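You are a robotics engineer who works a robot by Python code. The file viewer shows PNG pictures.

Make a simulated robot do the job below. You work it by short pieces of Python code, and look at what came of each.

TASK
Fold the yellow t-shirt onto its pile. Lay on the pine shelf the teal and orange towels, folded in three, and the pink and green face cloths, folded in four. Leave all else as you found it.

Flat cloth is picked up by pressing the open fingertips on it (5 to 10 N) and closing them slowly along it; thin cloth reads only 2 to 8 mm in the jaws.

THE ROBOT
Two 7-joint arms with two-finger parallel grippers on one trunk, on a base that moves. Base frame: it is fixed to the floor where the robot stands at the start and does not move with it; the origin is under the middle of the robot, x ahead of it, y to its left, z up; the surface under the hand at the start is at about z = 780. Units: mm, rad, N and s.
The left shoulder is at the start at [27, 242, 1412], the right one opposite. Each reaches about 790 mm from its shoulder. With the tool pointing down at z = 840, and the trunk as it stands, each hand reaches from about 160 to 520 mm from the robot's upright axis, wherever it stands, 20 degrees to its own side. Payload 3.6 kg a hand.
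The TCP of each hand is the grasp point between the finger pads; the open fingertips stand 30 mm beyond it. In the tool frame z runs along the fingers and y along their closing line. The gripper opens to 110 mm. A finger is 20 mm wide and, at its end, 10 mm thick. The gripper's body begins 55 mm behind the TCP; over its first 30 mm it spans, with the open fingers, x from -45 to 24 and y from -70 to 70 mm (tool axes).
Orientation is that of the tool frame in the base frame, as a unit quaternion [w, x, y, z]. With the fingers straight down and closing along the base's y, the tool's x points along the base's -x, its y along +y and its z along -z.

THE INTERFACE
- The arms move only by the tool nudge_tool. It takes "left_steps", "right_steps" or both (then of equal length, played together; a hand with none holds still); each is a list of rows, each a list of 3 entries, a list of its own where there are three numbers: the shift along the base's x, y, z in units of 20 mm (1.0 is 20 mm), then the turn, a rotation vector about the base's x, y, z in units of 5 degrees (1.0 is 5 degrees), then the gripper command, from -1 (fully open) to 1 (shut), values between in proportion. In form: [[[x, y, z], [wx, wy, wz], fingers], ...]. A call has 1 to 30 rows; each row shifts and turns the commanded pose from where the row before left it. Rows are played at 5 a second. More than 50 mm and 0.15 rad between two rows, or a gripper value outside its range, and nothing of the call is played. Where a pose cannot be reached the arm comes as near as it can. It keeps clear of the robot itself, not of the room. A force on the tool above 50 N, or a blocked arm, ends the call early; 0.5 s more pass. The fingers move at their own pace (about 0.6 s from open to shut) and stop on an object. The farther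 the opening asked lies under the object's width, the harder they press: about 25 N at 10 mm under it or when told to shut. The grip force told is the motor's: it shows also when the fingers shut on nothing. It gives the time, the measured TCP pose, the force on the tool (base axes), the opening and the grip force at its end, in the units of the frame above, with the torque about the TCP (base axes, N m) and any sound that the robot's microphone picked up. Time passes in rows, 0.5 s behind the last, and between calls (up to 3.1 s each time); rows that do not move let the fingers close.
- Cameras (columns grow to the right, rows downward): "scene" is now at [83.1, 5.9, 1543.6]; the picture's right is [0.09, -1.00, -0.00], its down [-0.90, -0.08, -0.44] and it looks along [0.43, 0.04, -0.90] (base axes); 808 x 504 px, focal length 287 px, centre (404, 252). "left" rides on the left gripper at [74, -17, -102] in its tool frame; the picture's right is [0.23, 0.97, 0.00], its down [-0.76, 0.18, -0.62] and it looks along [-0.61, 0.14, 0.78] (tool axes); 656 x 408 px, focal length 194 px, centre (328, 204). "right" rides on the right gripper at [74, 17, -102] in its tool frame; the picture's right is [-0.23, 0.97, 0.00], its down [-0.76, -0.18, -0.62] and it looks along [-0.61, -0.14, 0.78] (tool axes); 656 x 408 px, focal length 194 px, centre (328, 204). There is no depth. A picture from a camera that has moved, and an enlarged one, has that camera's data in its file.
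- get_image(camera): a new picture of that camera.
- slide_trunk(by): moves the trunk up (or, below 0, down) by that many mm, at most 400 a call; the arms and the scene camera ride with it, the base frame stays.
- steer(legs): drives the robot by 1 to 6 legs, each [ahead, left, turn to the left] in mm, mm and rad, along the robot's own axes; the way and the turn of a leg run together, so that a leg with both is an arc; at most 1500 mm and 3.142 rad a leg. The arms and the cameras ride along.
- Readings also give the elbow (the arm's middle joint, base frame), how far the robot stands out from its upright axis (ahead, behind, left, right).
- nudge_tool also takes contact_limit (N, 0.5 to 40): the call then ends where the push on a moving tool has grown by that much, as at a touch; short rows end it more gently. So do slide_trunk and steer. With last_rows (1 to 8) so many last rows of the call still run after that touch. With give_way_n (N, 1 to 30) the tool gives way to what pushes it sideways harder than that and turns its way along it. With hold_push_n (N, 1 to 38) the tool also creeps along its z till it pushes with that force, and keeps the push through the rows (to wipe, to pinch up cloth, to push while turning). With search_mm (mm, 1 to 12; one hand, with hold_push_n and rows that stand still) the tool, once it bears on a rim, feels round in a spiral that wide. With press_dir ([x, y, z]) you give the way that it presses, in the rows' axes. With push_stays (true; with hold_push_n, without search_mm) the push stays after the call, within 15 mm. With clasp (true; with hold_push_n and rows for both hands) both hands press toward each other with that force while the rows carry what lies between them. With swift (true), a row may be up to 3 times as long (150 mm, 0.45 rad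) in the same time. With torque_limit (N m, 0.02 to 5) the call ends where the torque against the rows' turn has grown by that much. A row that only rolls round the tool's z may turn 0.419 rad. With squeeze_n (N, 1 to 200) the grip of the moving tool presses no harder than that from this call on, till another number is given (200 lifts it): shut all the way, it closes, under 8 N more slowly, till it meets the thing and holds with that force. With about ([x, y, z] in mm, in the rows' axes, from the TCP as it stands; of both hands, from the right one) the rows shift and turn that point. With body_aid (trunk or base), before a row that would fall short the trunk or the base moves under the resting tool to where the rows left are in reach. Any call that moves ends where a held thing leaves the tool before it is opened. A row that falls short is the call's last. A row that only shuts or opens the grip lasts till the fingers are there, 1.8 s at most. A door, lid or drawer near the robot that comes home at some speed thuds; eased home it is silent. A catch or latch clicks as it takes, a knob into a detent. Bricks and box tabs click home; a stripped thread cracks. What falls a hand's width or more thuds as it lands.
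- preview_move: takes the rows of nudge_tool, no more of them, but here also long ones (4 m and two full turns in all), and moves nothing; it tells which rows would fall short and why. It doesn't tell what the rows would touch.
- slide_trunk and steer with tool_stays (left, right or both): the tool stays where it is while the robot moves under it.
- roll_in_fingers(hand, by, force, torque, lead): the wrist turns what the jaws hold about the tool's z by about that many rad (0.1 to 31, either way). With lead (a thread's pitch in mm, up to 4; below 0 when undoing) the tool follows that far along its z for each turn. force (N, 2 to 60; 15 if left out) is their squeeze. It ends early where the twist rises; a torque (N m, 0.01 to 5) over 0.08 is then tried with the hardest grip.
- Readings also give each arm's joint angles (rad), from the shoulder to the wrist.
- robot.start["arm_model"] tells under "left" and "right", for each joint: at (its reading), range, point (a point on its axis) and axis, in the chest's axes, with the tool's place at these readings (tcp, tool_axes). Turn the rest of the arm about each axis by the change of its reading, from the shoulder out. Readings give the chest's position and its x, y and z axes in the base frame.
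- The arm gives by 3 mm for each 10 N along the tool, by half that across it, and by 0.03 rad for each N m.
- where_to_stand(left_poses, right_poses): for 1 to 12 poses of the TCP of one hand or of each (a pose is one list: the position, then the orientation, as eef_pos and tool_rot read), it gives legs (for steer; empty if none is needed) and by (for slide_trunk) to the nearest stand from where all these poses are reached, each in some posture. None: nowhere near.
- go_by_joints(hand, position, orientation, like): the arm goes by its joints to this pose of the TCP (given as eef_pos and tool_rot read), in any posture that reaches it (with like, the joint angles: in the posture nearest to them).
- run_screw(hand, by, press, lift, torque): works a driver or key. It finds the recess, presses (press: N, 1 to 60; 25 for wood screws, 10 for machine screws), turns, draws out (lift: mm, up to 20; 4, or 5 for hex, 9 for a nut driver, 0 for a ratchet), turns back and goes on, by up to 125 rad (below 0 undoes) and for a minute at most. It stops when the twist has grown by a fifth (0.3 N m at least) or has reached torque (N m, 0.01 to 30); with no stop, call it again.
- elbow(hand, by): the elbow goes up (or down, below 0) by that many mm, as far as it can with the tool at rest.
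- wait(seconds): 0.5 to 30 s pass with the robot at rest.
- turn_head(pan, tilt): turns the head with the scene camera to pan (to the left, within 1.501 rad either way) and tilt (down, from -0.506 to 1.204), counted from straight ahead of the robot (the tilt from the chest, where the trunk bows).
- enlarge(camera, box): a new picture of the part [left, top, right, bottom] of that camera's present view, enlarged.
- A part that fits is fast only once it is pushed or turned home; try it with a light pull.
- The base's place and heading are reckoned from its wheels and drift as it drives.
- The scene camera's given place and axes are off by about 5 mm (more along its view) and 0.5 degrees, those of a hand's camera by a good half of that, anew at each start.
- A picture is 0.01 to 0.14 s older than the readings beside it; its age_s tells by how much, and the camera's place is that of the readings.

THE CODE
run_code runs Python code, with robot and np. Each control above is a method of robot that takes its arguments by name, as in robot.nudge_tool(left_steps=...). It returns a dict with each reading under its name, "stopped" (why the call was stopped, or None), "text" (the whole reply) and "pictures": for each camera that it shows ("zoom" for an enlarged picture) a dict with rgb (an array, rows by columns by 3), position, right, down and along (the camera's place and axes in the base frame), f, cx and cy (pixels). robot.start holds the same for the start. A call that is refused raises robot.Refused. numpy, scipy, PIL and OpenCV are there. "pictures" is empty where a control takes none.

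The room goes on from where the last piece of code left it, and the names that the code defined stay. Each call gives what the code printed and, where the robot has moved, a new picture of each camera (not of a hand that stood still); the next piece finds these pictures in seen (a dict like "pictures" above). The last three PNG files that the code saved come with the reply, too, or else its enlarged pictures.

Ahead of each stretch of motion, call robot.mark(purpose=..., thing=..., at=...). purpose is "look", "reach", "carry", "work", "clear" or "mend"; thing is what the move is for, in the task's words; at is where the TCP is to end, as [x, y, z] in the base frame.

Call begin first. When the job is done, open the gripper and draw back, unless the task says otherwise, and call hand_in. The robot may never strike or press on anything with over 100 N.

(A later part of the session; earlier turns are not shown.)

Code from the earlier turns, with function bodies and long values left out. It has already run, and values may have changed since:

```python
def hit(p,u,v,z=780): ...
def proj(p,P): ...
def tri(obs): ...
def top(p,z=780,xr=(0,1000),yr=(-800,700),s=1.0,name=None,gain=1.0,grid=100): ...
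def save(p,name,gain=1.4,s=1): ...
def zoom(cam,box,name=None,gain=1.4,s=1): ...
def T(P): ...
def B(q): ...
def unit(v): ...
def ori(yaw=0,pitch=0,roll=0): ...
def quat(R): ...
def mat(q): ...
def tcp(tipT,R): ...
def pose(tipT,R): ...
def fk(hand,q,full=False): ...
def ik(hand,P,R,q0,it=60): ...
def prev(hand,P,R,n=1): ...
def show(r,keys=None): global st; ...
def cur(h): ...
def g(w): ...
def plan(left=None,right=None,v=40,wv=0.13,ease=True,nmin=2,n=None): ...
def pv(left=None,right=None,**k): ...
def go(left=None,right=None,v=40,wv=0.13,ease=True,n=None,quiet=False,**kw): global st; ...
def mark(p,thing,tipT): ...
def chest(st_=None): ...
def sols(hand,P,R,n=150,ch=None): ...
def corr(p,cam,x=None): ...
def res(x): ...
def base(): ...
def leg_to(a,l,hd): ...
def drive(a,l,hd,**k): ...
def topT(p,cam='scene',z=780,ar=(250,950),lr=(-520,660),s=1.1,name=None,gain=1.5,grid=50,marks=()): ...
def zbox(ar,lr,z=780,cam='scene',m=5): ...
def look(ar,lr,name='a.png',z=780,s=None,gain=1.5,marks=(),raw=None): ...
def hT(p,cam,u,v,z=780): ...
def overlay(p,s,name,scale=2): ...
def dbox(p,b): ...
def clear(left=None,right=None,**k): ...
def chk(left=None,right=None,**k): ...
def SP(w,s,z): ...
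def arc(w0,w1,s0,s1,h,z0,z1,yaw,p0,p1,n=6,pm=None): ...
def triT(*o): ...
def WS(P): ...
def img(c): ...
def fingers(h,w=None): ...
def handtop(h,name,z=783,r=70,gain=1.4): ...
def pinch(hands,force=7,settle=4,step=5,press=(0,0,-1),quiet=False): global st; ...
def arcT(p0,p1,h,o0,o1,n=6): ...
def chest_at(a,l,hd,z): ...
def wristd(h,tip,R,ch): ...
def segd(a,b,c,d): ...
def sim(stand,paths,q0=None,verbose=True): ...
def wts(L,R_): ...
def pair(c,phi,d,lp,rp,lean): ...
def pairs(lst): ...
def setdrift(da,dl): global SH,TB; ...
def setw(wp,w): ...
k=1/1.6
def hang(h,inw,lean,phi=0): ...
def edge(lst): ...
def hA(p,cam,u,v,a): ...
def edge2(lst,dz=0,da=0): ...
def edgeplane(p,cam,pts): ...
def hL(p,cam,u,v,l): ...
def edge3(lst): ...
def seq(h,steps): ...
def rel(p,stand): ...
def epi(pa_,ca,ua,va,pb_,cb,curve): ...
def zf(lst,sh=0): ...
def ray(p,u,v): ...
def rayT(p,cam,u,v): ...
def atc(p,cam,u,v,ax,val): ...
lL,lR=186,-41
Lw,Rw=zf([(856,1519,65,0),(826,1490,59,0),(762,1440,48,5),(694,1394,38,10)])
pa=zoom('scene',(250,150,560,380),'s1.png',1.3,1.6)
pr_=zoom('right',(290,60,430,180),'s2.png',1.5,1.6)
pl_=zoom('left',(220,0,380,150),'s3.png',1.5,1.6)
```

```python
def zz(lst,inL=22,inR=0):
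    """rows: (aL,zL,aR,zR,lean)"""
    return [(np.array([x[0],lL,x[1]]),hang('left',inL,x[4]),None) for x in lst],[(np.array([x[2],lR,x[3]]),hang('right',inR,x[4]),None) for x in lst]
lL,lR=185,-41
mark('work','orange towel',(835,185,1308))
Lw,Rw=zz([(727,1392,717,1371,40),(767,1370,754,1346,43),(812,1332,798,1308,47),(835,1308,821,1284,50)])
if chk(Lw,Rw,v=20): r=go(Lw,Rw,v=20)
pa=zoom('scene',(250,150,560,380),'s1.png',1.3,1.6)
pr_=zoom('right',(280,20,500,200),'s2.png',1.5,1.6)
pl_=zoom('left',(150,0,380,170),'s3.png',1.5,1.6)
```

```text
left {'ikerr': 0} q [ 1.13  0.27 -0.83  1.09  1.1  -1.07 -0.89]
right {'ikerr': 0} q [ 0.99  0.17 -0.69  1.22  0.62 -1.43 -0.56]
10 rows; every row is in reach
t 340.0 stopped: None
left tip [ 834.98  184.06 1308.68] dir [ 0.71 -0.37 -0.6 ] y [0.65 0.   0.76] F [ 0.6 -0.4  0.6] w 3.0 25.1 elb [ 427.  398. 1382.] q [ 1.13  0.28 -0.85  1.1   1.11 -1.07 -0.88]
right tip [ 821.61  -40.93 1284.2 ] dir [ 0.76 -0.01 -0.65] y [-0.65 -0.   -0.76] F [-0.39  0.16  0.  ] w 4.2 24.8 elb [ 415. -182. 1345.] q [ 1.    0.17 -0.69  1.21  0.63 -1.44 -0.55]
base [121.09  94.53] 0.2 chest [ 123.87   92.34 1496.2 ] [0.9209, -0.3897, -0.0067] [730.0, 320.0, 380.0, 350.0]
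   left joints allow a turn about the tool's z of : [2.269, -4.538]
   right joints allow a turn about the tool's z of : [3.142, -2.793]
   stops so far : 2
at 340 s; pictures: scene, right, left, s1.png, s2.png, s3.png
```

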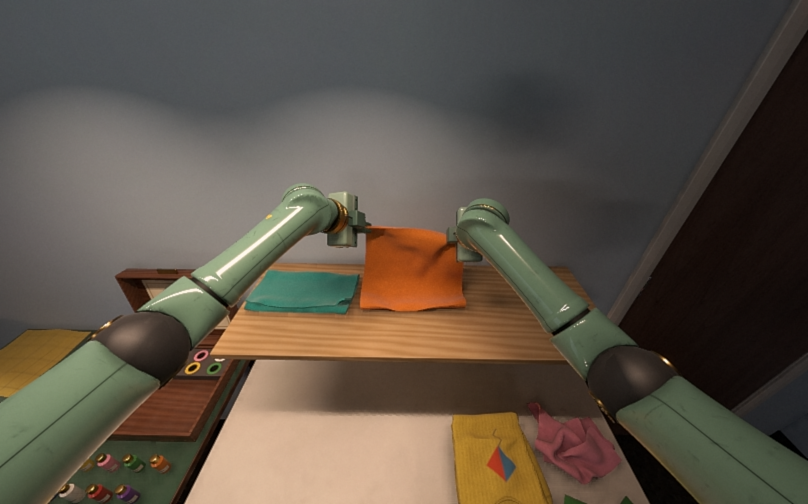

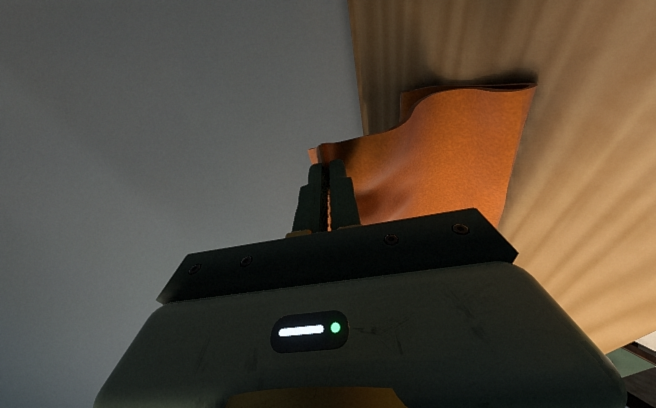

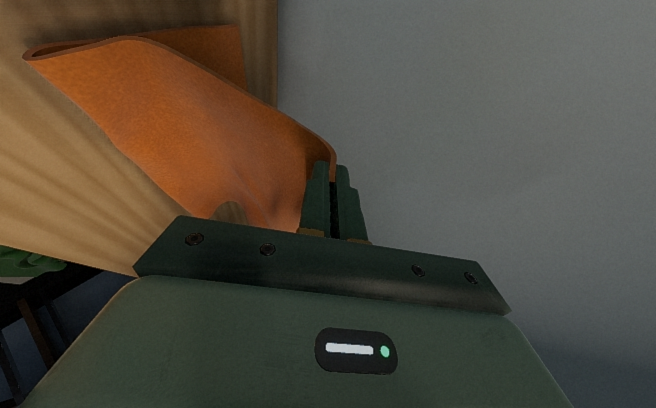

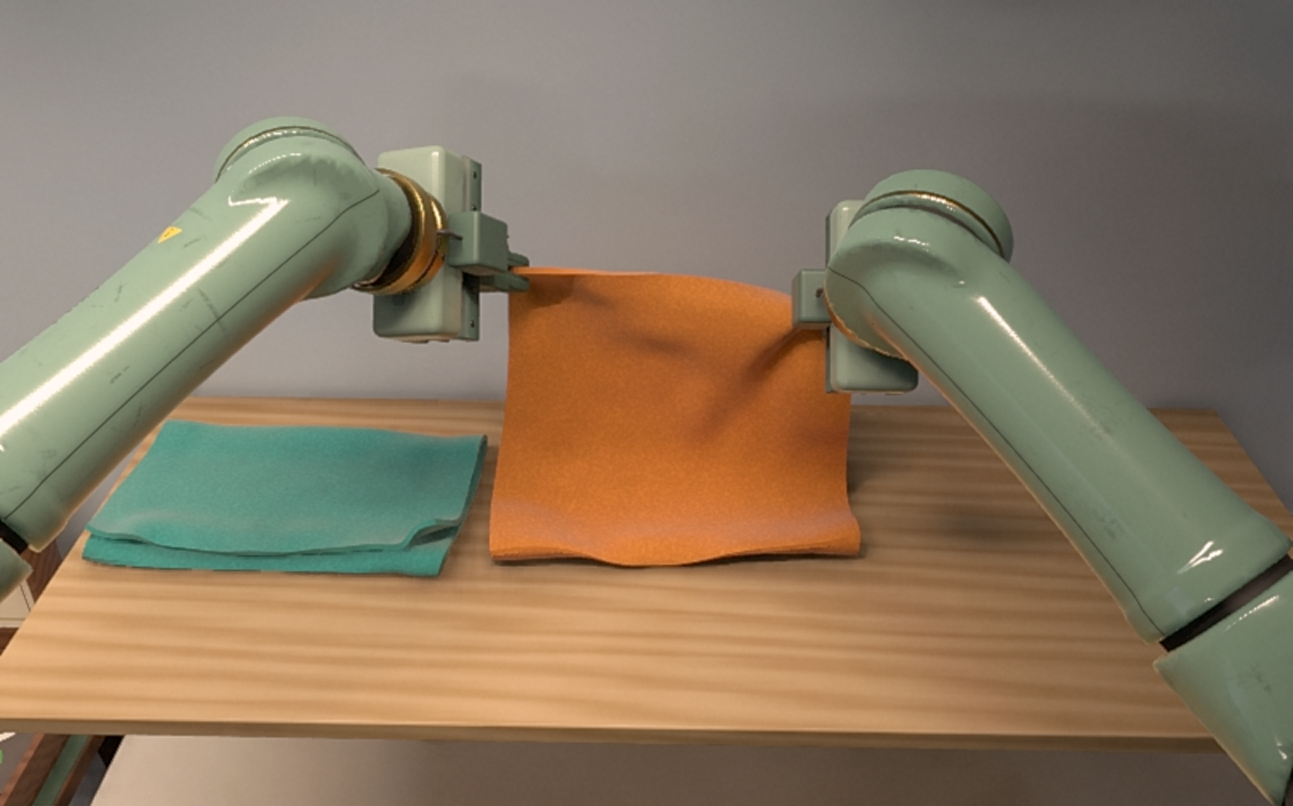

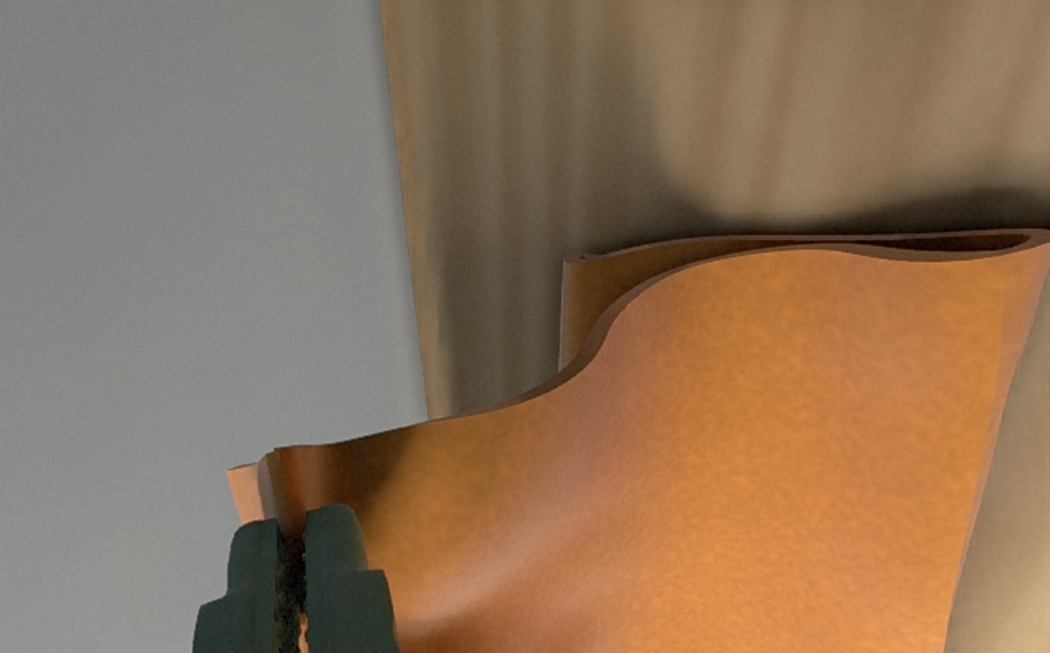

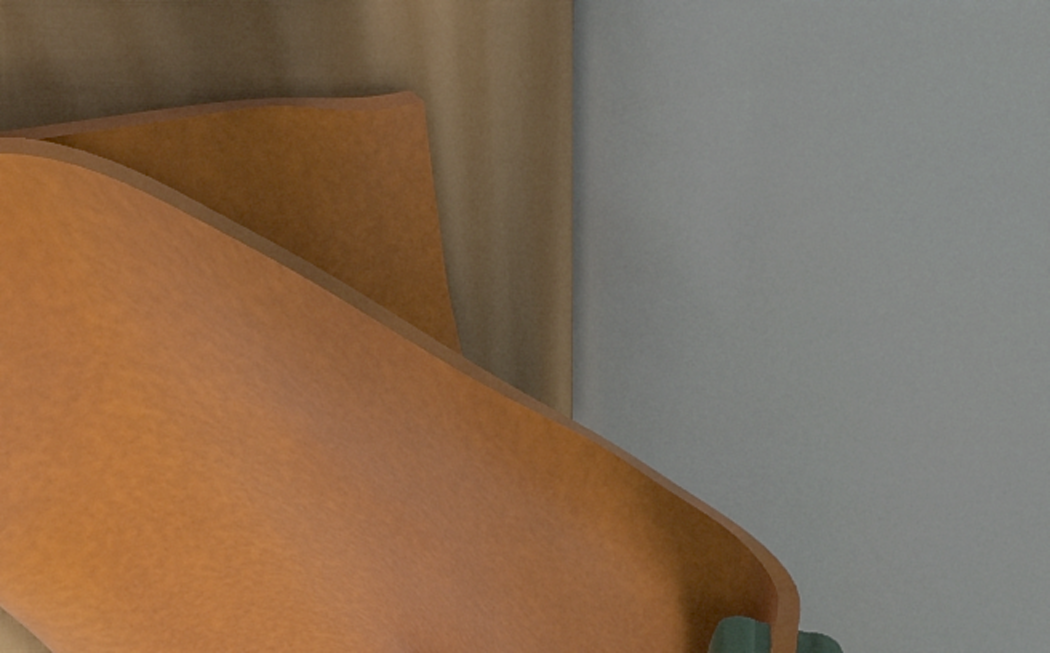

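```python
pR=img('right');pL=img('left')
print('right: end',hT(pR,'right',401,92,1133).round(),'fold',hT(pR,'right',536,85,1137).round(),hT(pR,'right',499,226,1137).round(),'wall',hT(pR,'right',356,60,1128).round())
print('left: end',hT(pL,'left',240,26,1133).round(),'fold',hT(pL,'left',23,56,1137).round(),hT(pL,'left',120,150,1137).round(),'wall',hT(pL,'left',277,50,1128).round())
print('scene fold',[hT(pa,'scene',u*k,v*k,1131).round() for u,v in[(493,560),(650,565),(857,555)]])
```

```text
right: end [ 856.  -57. 1133.] fold [ 738.  -58. 1137.] [ 725.   88. 1137.] wall [ 926.  -96. 1128.]
left: end [ 879.  199. 1133.] fold [ 727.  198. 1137.] [ 728.  114. 1137.] wall [ 927.  169. 1128.]
scene fold [array([ 736.,  205., 1131.]), array([ 732.,   91., 1131.]), array([ 744.,  -59., 1131.])]
at 340 s; pictures: none, as the robot has not moved
```

```python
mark('work','orange towel',(766,185,1155))
Lw,Rw=zz([(860,1280,858,1266,54),(869,1255,879,1250,57),(856,1238,869,1237,52),(830,1220,843,1222,47),(806,1200,818,1203,43)])
if chk(Lw,Rw,v=16): r=go(Lw,Rw,v=16)
pa=zoom('scene',(250,150,560,380),'s1.png',1.3,1.6)
```

```text
left {'ikerr': 0} q [ 0.99  0.27 -0.88  1.05  1.09 -0.98 -0.92]
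right {'ikerr': 0} q [ 0.96  0.13 -0.73  1.03  0.63 -1.31 -0.61]
11 rows; every row is in reach
t 343.2 stopped: None
left tip [ 806.29  185.13 1199.52] dir [ 0.64 -0.37 -0.67] y [ 0.73 -0.    0.69] F [ 0.59 -0.62  0.8 ] w 3.0 25.4 elb [ 407.  398. 1340.] q [ 0.98  0.28 -0.88  1.06  1.08 -0.98 -0.92]
right tip [ 817.71  -41.43 1202.86] dir [ 0.69  0.01 -0.73] y [-0.73 -0.   -0.69] F [-0.08  0.18  0.1 ] w 4.2 24.9 elb [ 409. -173. 1333.] q [ 0.95  0.14 -0.72  1.04  0.63 -1.3  -0.62]
base [121.09  94.53] 0.2 chest [ 123.81   92.21 1496.2 ] [0.9209, -0.3897, -0.0066] [710.0, 320.0, 380.0, 340.0]
   left joints allow a turn about the tool's z of : [2.269, -4.538]
   right joints allow a turn about the tool's z of : [3.665, -2.793]
   stops so far : 2
at 343 s; pictures: scene, right, left, s1.png
```

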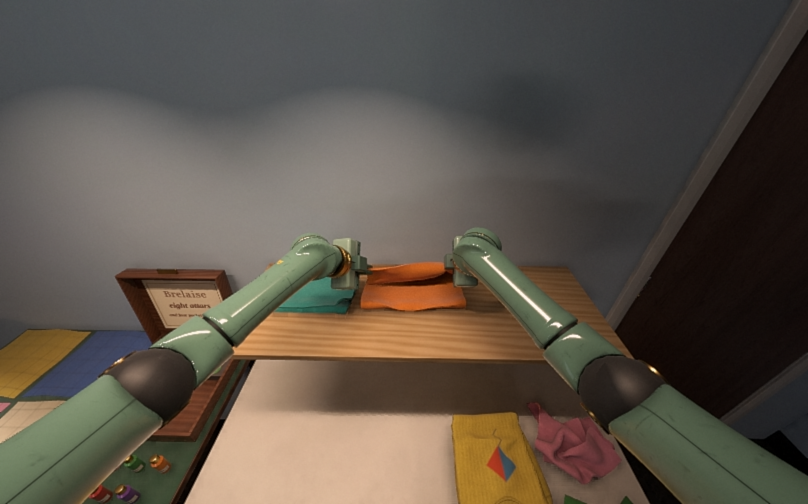

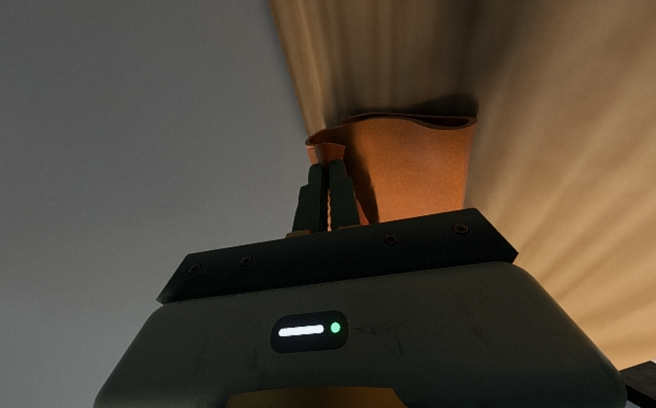

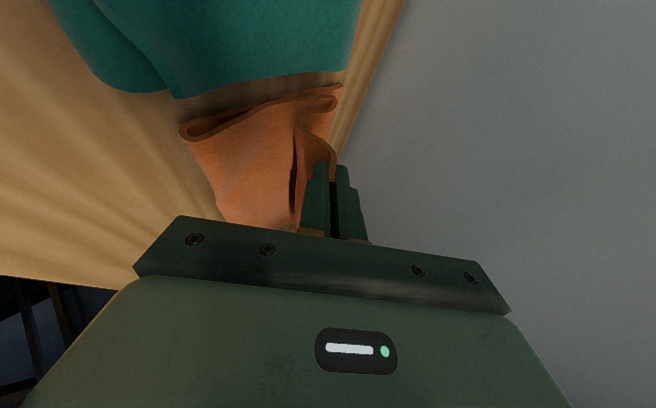

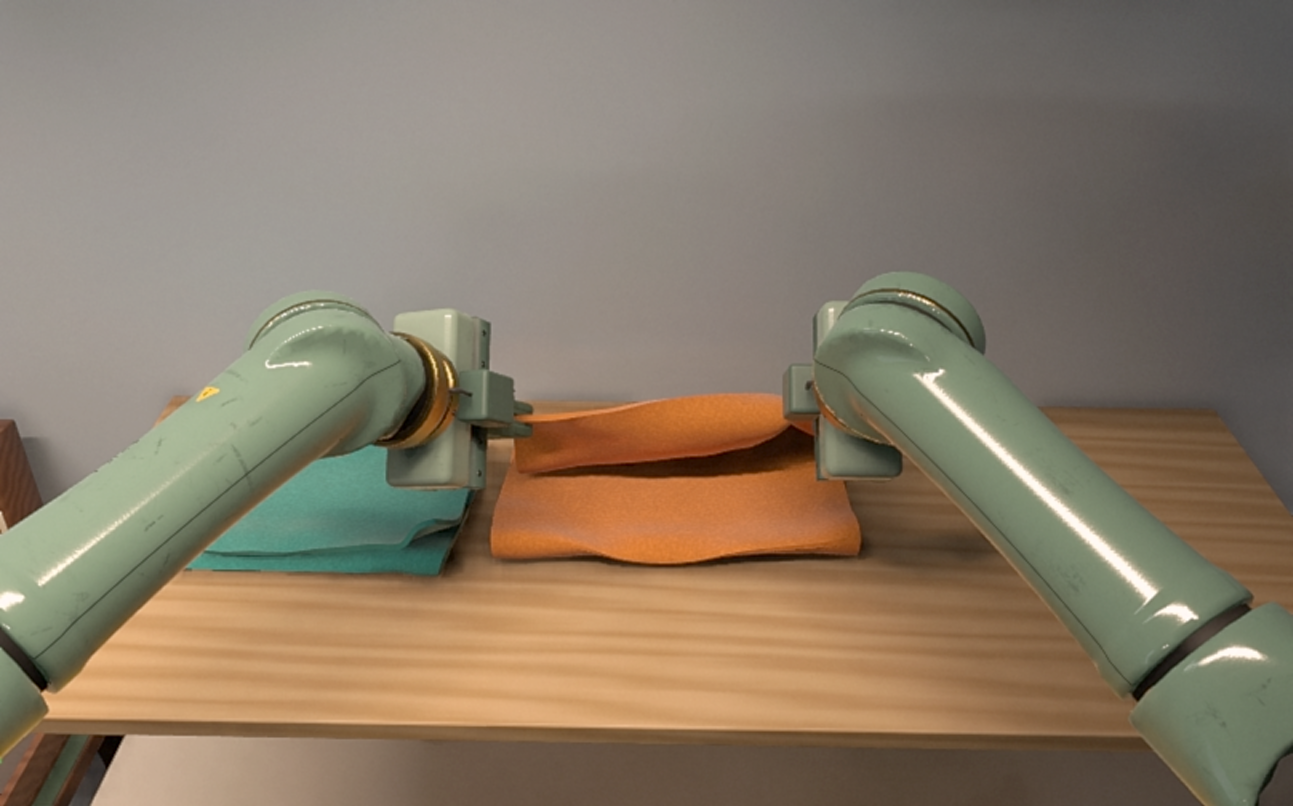

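```python
pr_=zoom('right',(280,80,490,200),'s2.png',1.7,1.6)
pl_=zoom('left',(160,60,370,190),'s3.png',1.7,1.6)
pR=img('right');pL=img('left')
print('right: back',atc(pR,'right',305,143,1,-58).round(),'end',hT(pR,'right',343,121,1133).round(),'fold',hT(pR,'right',476,120,1137).round())
print('left: back',hT(pL,'left',337,103,1143).round(),'end',hT(pL,'left',343,86,1133).round(),'fold',hT(pL,'left',179,131,1137).round())
```

```text
right: back [ 848.  -58. 1195.] end [ 858.  -53. 1133.] fold [ 739.  -58. 1137.]
left: back [ 863.  190. 1143.] end [ 876.  198. 1133.] fold [ 733.  199. 1137.]
at 343 s; pictures: s2.png, s3.png
```

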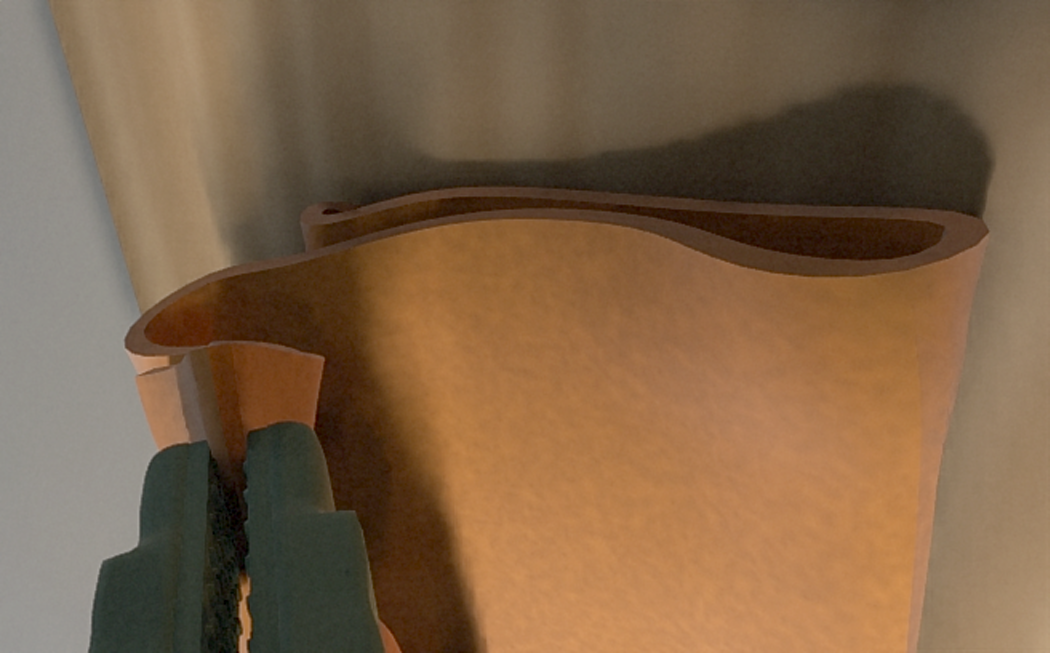

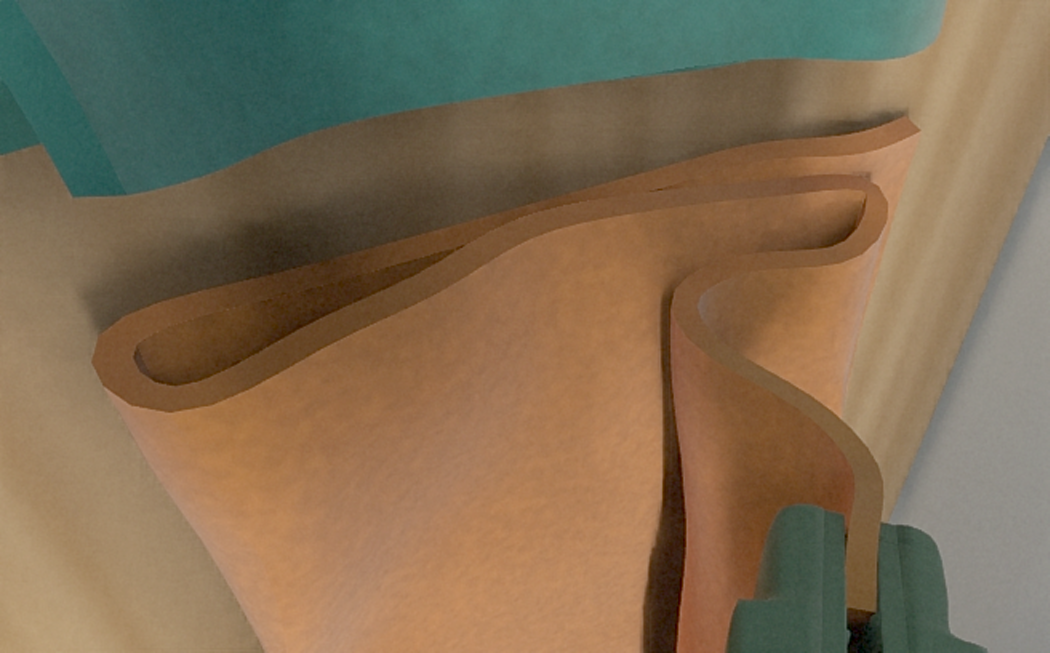

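```python
Lw,Rw=zz([(778,1178,800,1178,39),(757,1157,781,1158,36)])
if chk(Lw,Rw,v=12): r=go(Lw,Rw,v=12)
pa=zoom('scene',(300,220,500,340),'s1.png',1.3,1.6)
pr_=zoom('right',(250,80,460,220),'s2.png',1.7,1.6)
pl_=zoom('left',(210,60,420,200),'s3.png',1.7,1.6)
```

```text
left {'body_sh': 44, 'tip_sh': 29, 'ikerr': 0} q [ 0.89  0.33 -0.89  1.2   1.11 -1.09 -0.79]
right {'body_sh': 58, 'tip_sh': 30, 'ikerr': 0} q [ 0.88  0.14 -0.71  1.09  0.69 -1.42 -0.59]
7 rows; every row is in reach
t 345.1 stopped: None
left tip [ 756.41  185.13 1157.66] dir [ 0.55 -0.37 -0.75] y [0.81 0.   0.59] F [ 0.72 -0.67  0.8 ] w 3.0 25.0 elb [ 387.  416. 1318.] q [ 0.89  0.33 -0.89  1.21  1.11 -1.1  -0.78]
right tip [ 780.48  -40.61 1158.4 ] dir [ 0.59 -0.   -0.81] y [-0.81  0.01 -0.59] F [0.03 0.45 0.5 ] w 4.2 24.8 elb [ 396. -174. 1312.] q [ 0.87  0.14 -0.71  1.09  0.69 -1.43 -0.58]
base [121.09  94.53] 0.2 chest [ 123.68   92.26 1496.2 ] [0.9209, -0.3897, -0.0065] [670.0, 320.0, 400.0, 340.0]
   left joints allow a turn about the tool's z of : [2.269, -4.363]
   right joints allow a turn about the tool's z of : [3.142, -2.793]
   stops so far : 2
at 345 s; pictures: scene, right, left, s1.png, s2.png, s3.png
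```

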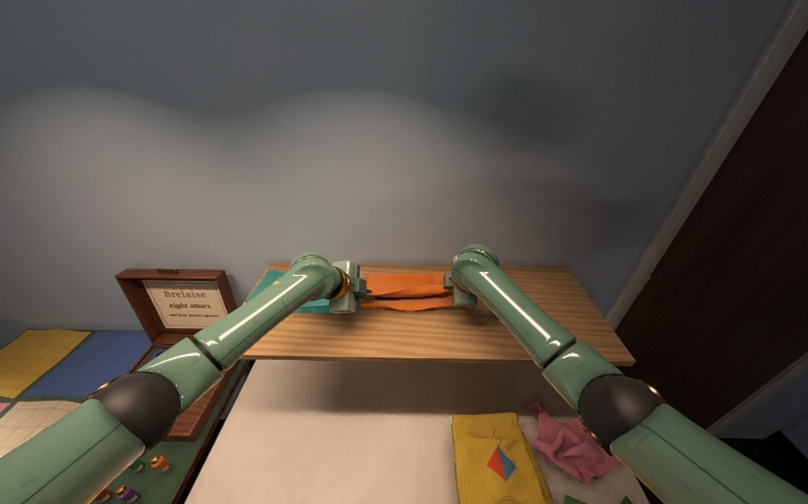

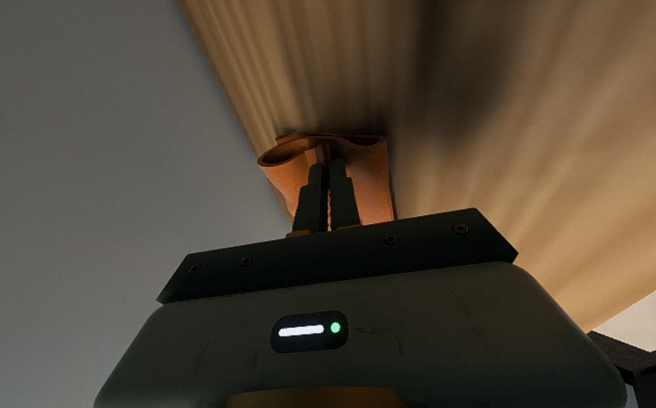

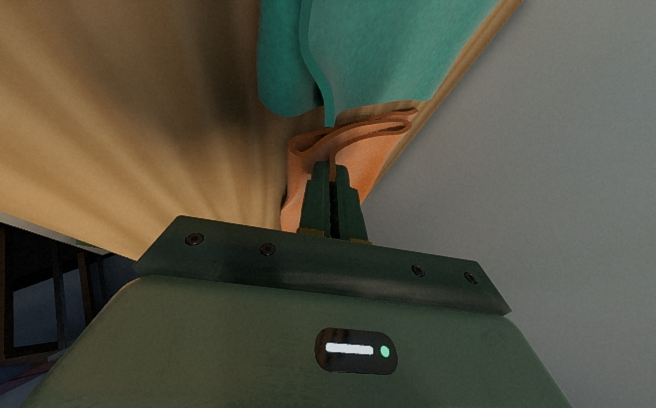

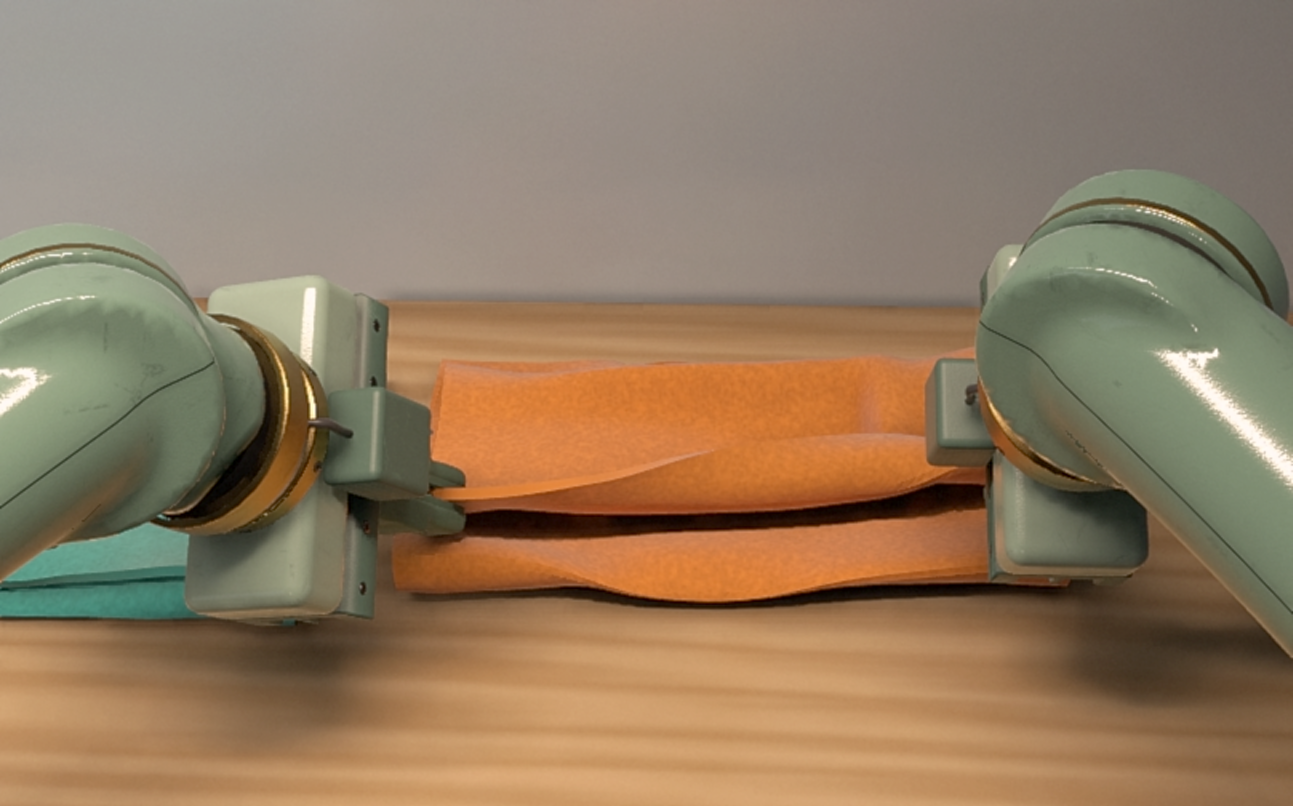

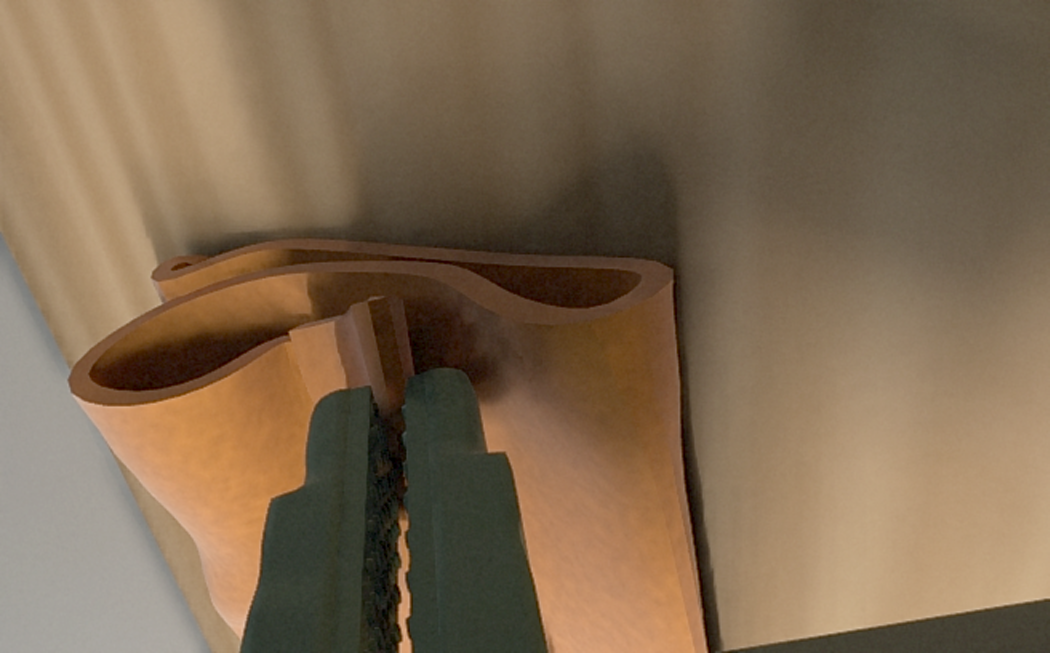

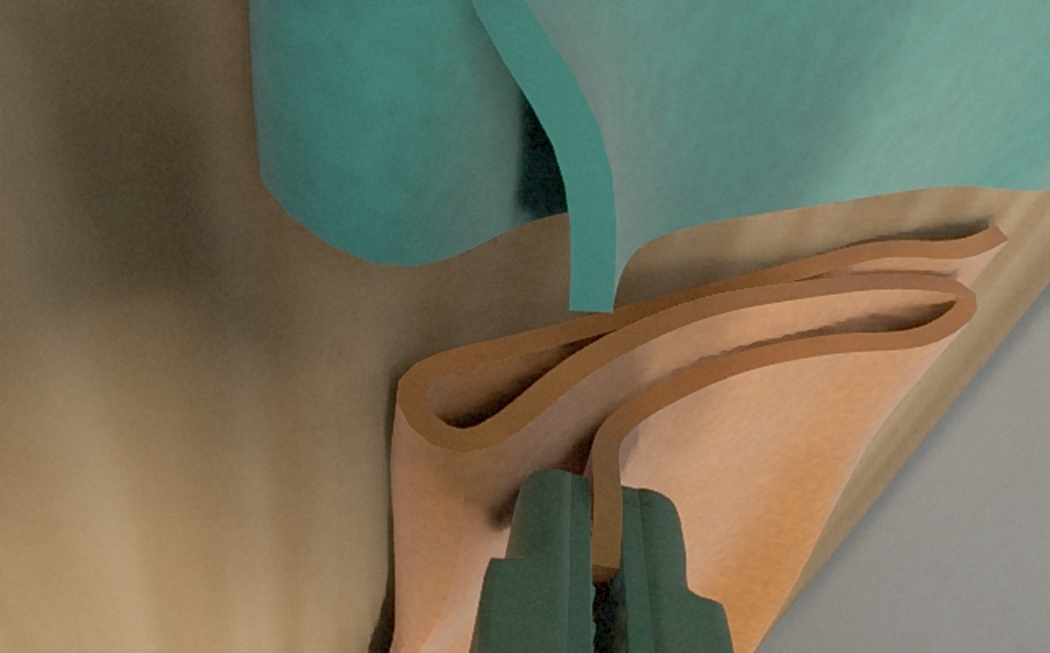

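```python
mark('clear','orange towel',(670,200,1230))
Lw=[((754,185,1161),hang('left',22,36),18),((732,187,1164),hang('left',22,36),20),((705,195,1185),hang('left',22,36),24),((675,205,1235),hang('left',22,36),30)]
Rw=[((775,-41,1163),hang('right',0,36),22),((752,-42,1168),hang('right',0,36),32),((722,-46,1185),hang('right',0,36),36),((690,-60,1235),hang('right',5,36),36)]
if chk(Lw,Rw,v=12):
    r=go(Lw[:1],Rw[:1],n=3,quiet=True)
    r=go(Lw[1:],Rw[1:],v=16)
pa=zoom('scene',(300,220,500,340),'s1.png',1.3,1.6)
pr_=zoom('right',(180,60,420,220),'s2.png',1.7,1.6)
```

```text
left {'body_sh': 48, 'tip_sh': 33, 'ikerr': 0} q [ 0.84  0.58 -0.86  1.77  1.21 -1.41 -0.41]
right {'tip_sh': 34, 'ikerr': 0} q [ 0.68  0.3  -0.54  1.74  0.98 -1.92 -0.38]
13 rows; every row is in reach
t 348.8 stopped: None
left tip [ 675.4   205.01 1235.51] dir [ 0.54 -0.37 -0.75] y [0.81 0.   0.58] F [ 0.56 -0.3   0.8 ] w 29.9 0.0 elb [ 359.  485. 1326.] q [ 0.84  0.57 -0.86  1.77  1.21 -1.42 -0.4 ]
right tip [ 690.17  -60.6  1235.3 ] dir [ 0.59  0.08 -0.8 ] y [-0.81  0.   -0.59] F [0.15 0.17 0.  ] w 36.1 0.0 elb [ 354. -231. 1278.] q [ 0.69  0.31 -0.56  1.75  0.98 -1.92 -0.36]
base [121.09  94.53] 0.2 chest [ 123.6    92.45 1494.6 ] [0.9209, -0.3897, -0.0067] [590.0, 320.0, 470.0, 390.0]
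   left joints allow a turn about the tool's z of : [2.793, -3.84]
   right joints allow a turn about the tool's z of : [2.094, -2.967]
   stops so far : 2
at 349 s; pictures: scene, right, left, s1.png, s2.png
```

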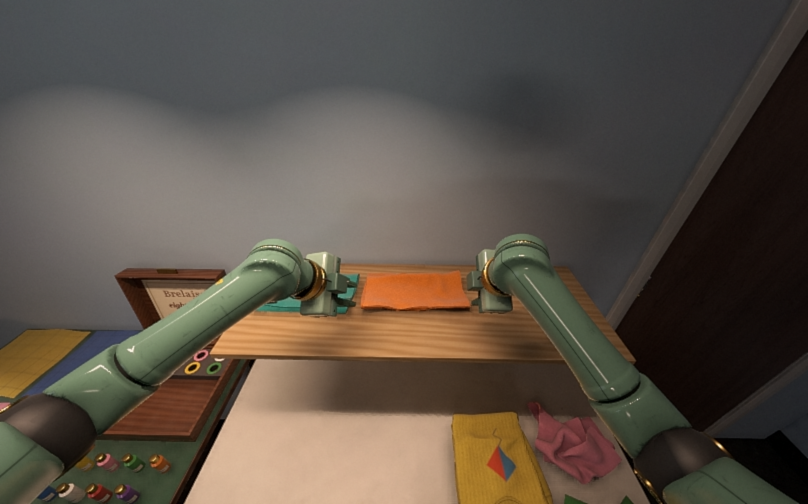

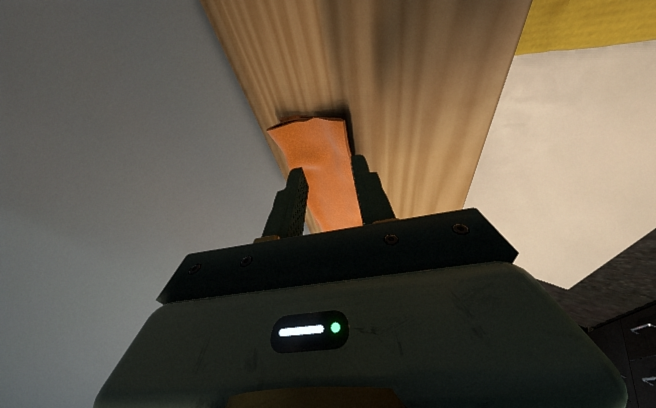

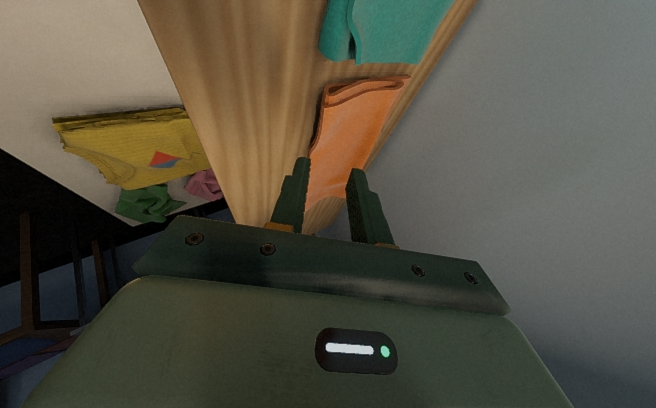

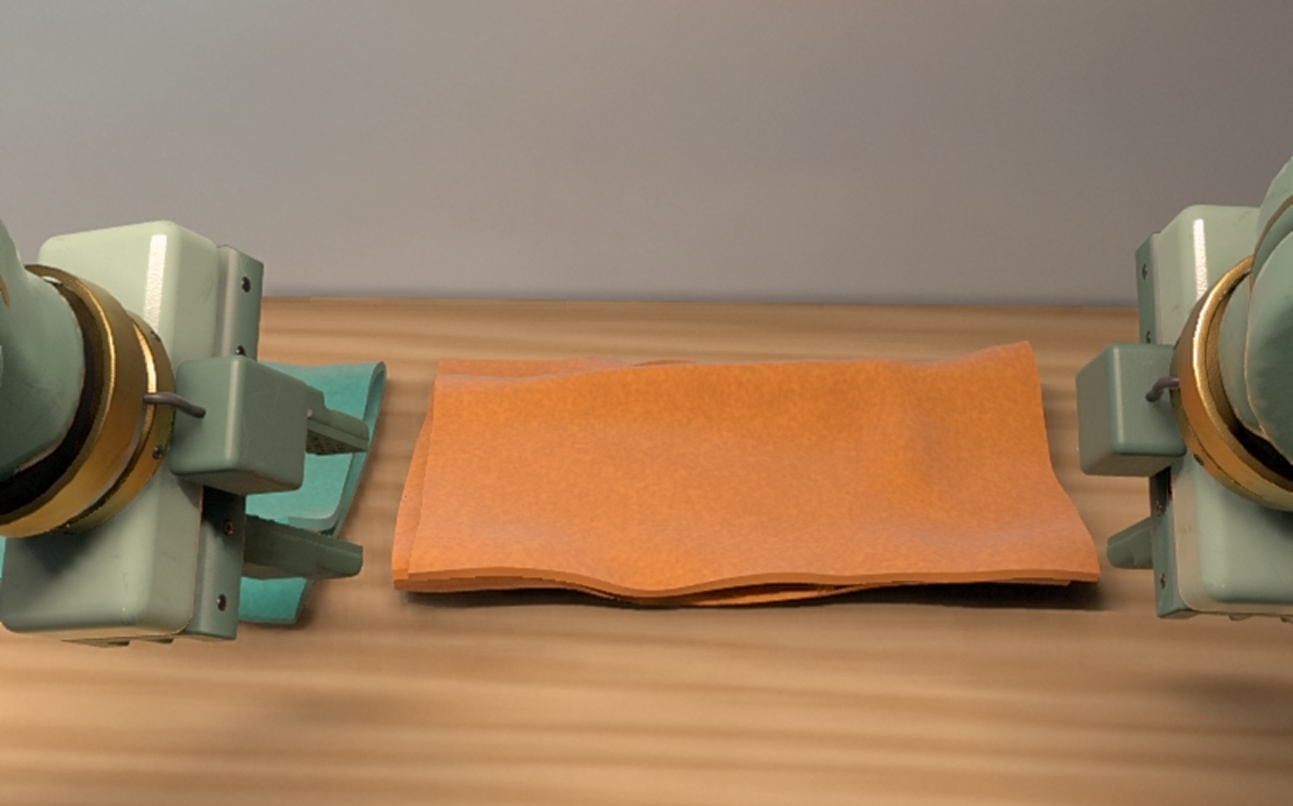

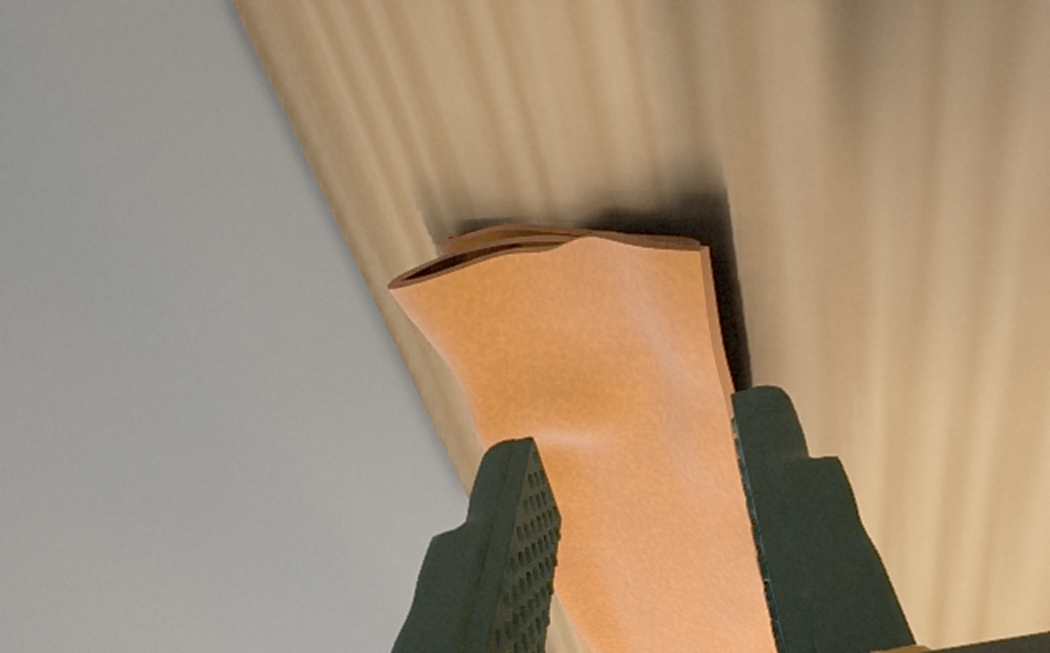

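```python
print('orange',[hT(pa,'scene',u*k,v*k,z).round() for u,v,z in[(438,359,1133),(1030,342,1148),(1098,578,1150),(393,585,1136)]])
mark('look','pink face cloth',cur('right')[0])
r=robot.turn_head(pan=-0.35,tilt=1.05);st=r
p1=look((260,720),(-540,-200),'s1.png',790,gain=1.5,raw='s2.png')
```

```text
orange [array([ 878.,  204., 1133.]), array([ 874.,  -62., 1148.]), array([ 728.,  -66., 1150.]), array([ 736.,  205., 1136.])]
at 350 s; pictures: scene, s2.png, s1.png
```

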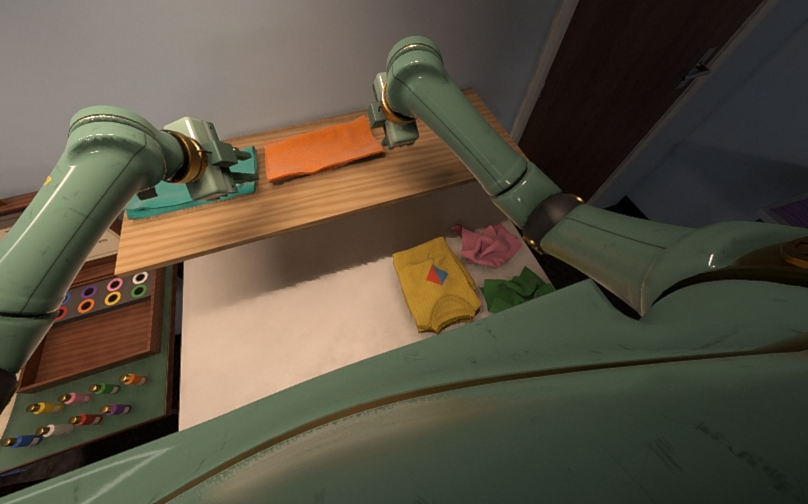

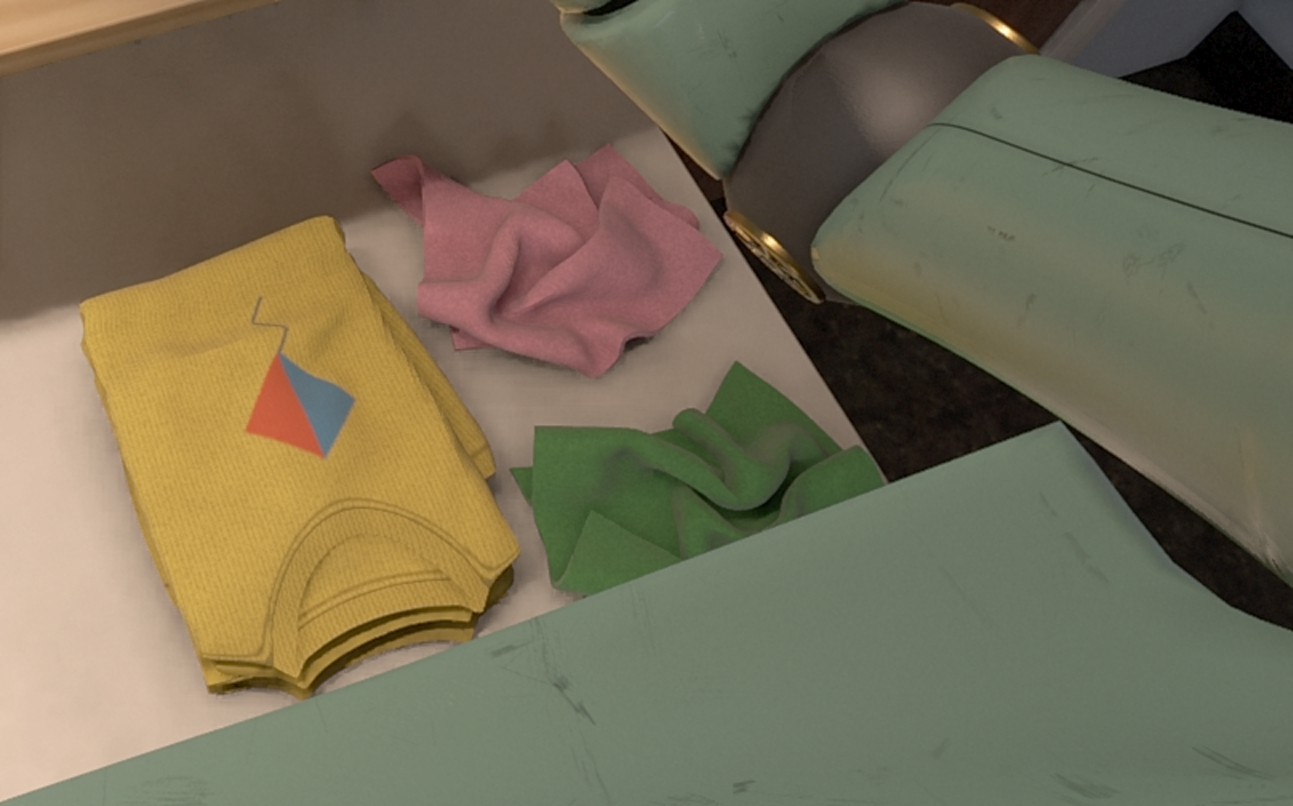

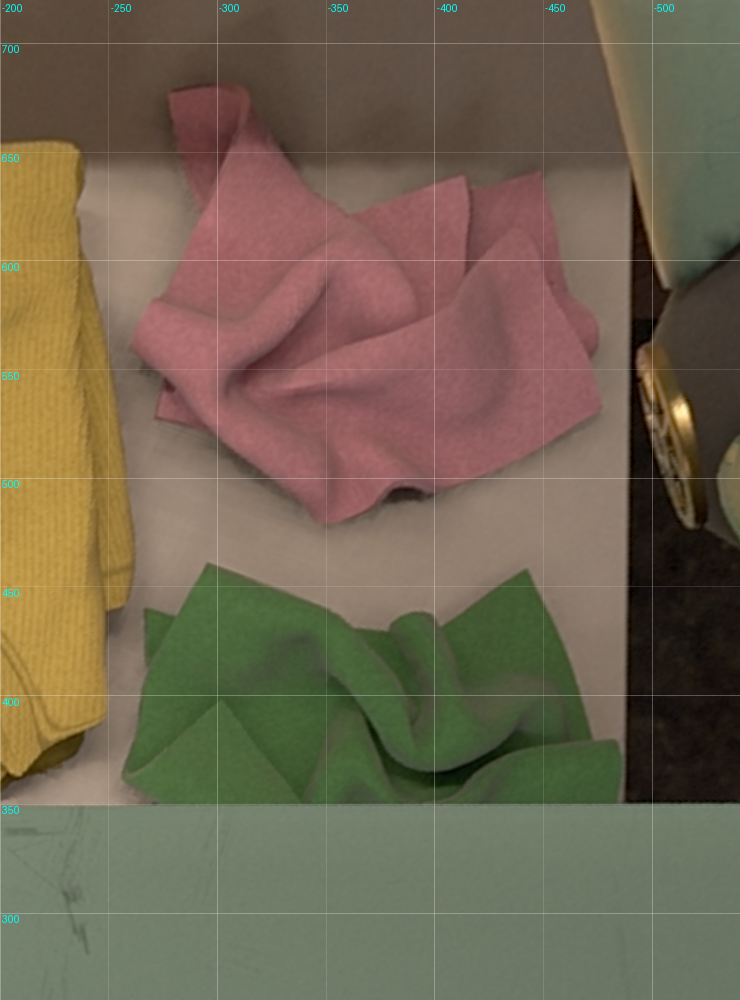

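```python
mark('reach','pink face cloth',(528,-450,790))
Rw=[((590,-110,1225),hang('right',8,30,-15),42),((520,-175,1150),ori(45,15,-8),48),((505,-215,1010),ori(23,15),48)]
Lw=[((645,175,1290),hang('left',45,28),34),((615,115,1350),hang('left',72,14),38),((600,70,1385),hang('left',90,0),40)]
if chk(Lw,Rw,v=40):
    r=go(Lw,Rw,v=40)
```

```text
left {'ikerr': 0} q [ 0.75  0.35 -0.6   1.54  2.34 -1.21 -0.76]
right {'body_sh': 43, 'ikerr': 0} q [-0.02  0.32 -0.    1.79  0.98 -1.81  0.24]
14 rows; every row is in reach
t 353.2 stopped: None
left tip [ 600.58   69.38 1385.02] dir [-0. -1.  0.] y [ 1. -0.  0.] F [0.64 0.27 0.7 ] w 38.9 0.0 elb [ 362.  426. 1292.] q [ 0.75  0.35 -0.59  1.53  2.35 -1.22 -0.77]
right tip [ 505.5  -215.29 1010.03] dir [ 0.24  0.1  -0.97] y [-0.39  0.92 -0.  ] F [ 0.08 -0.18  0.4 ] w 48.1 0.0 elb [ 164. -256. 1202.] q [-0.02  0.35 -0.03  1.79  0.99 -1.79  0.26]
base [121.09  94.53] 0.2 chest [ 123.58   92.   1496.2 ] [0.9209, -0.3897, -0.0065] [540.0, 320.0, 410.0, 410.0]
   left joints allow a turn about the tool's z of : [2.618, -4.189]
   right joints allow a turn about the tool's z of : [1.571, -3.665]
   stops so far : 2
at 353 s; pictures: scene, right, left
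```

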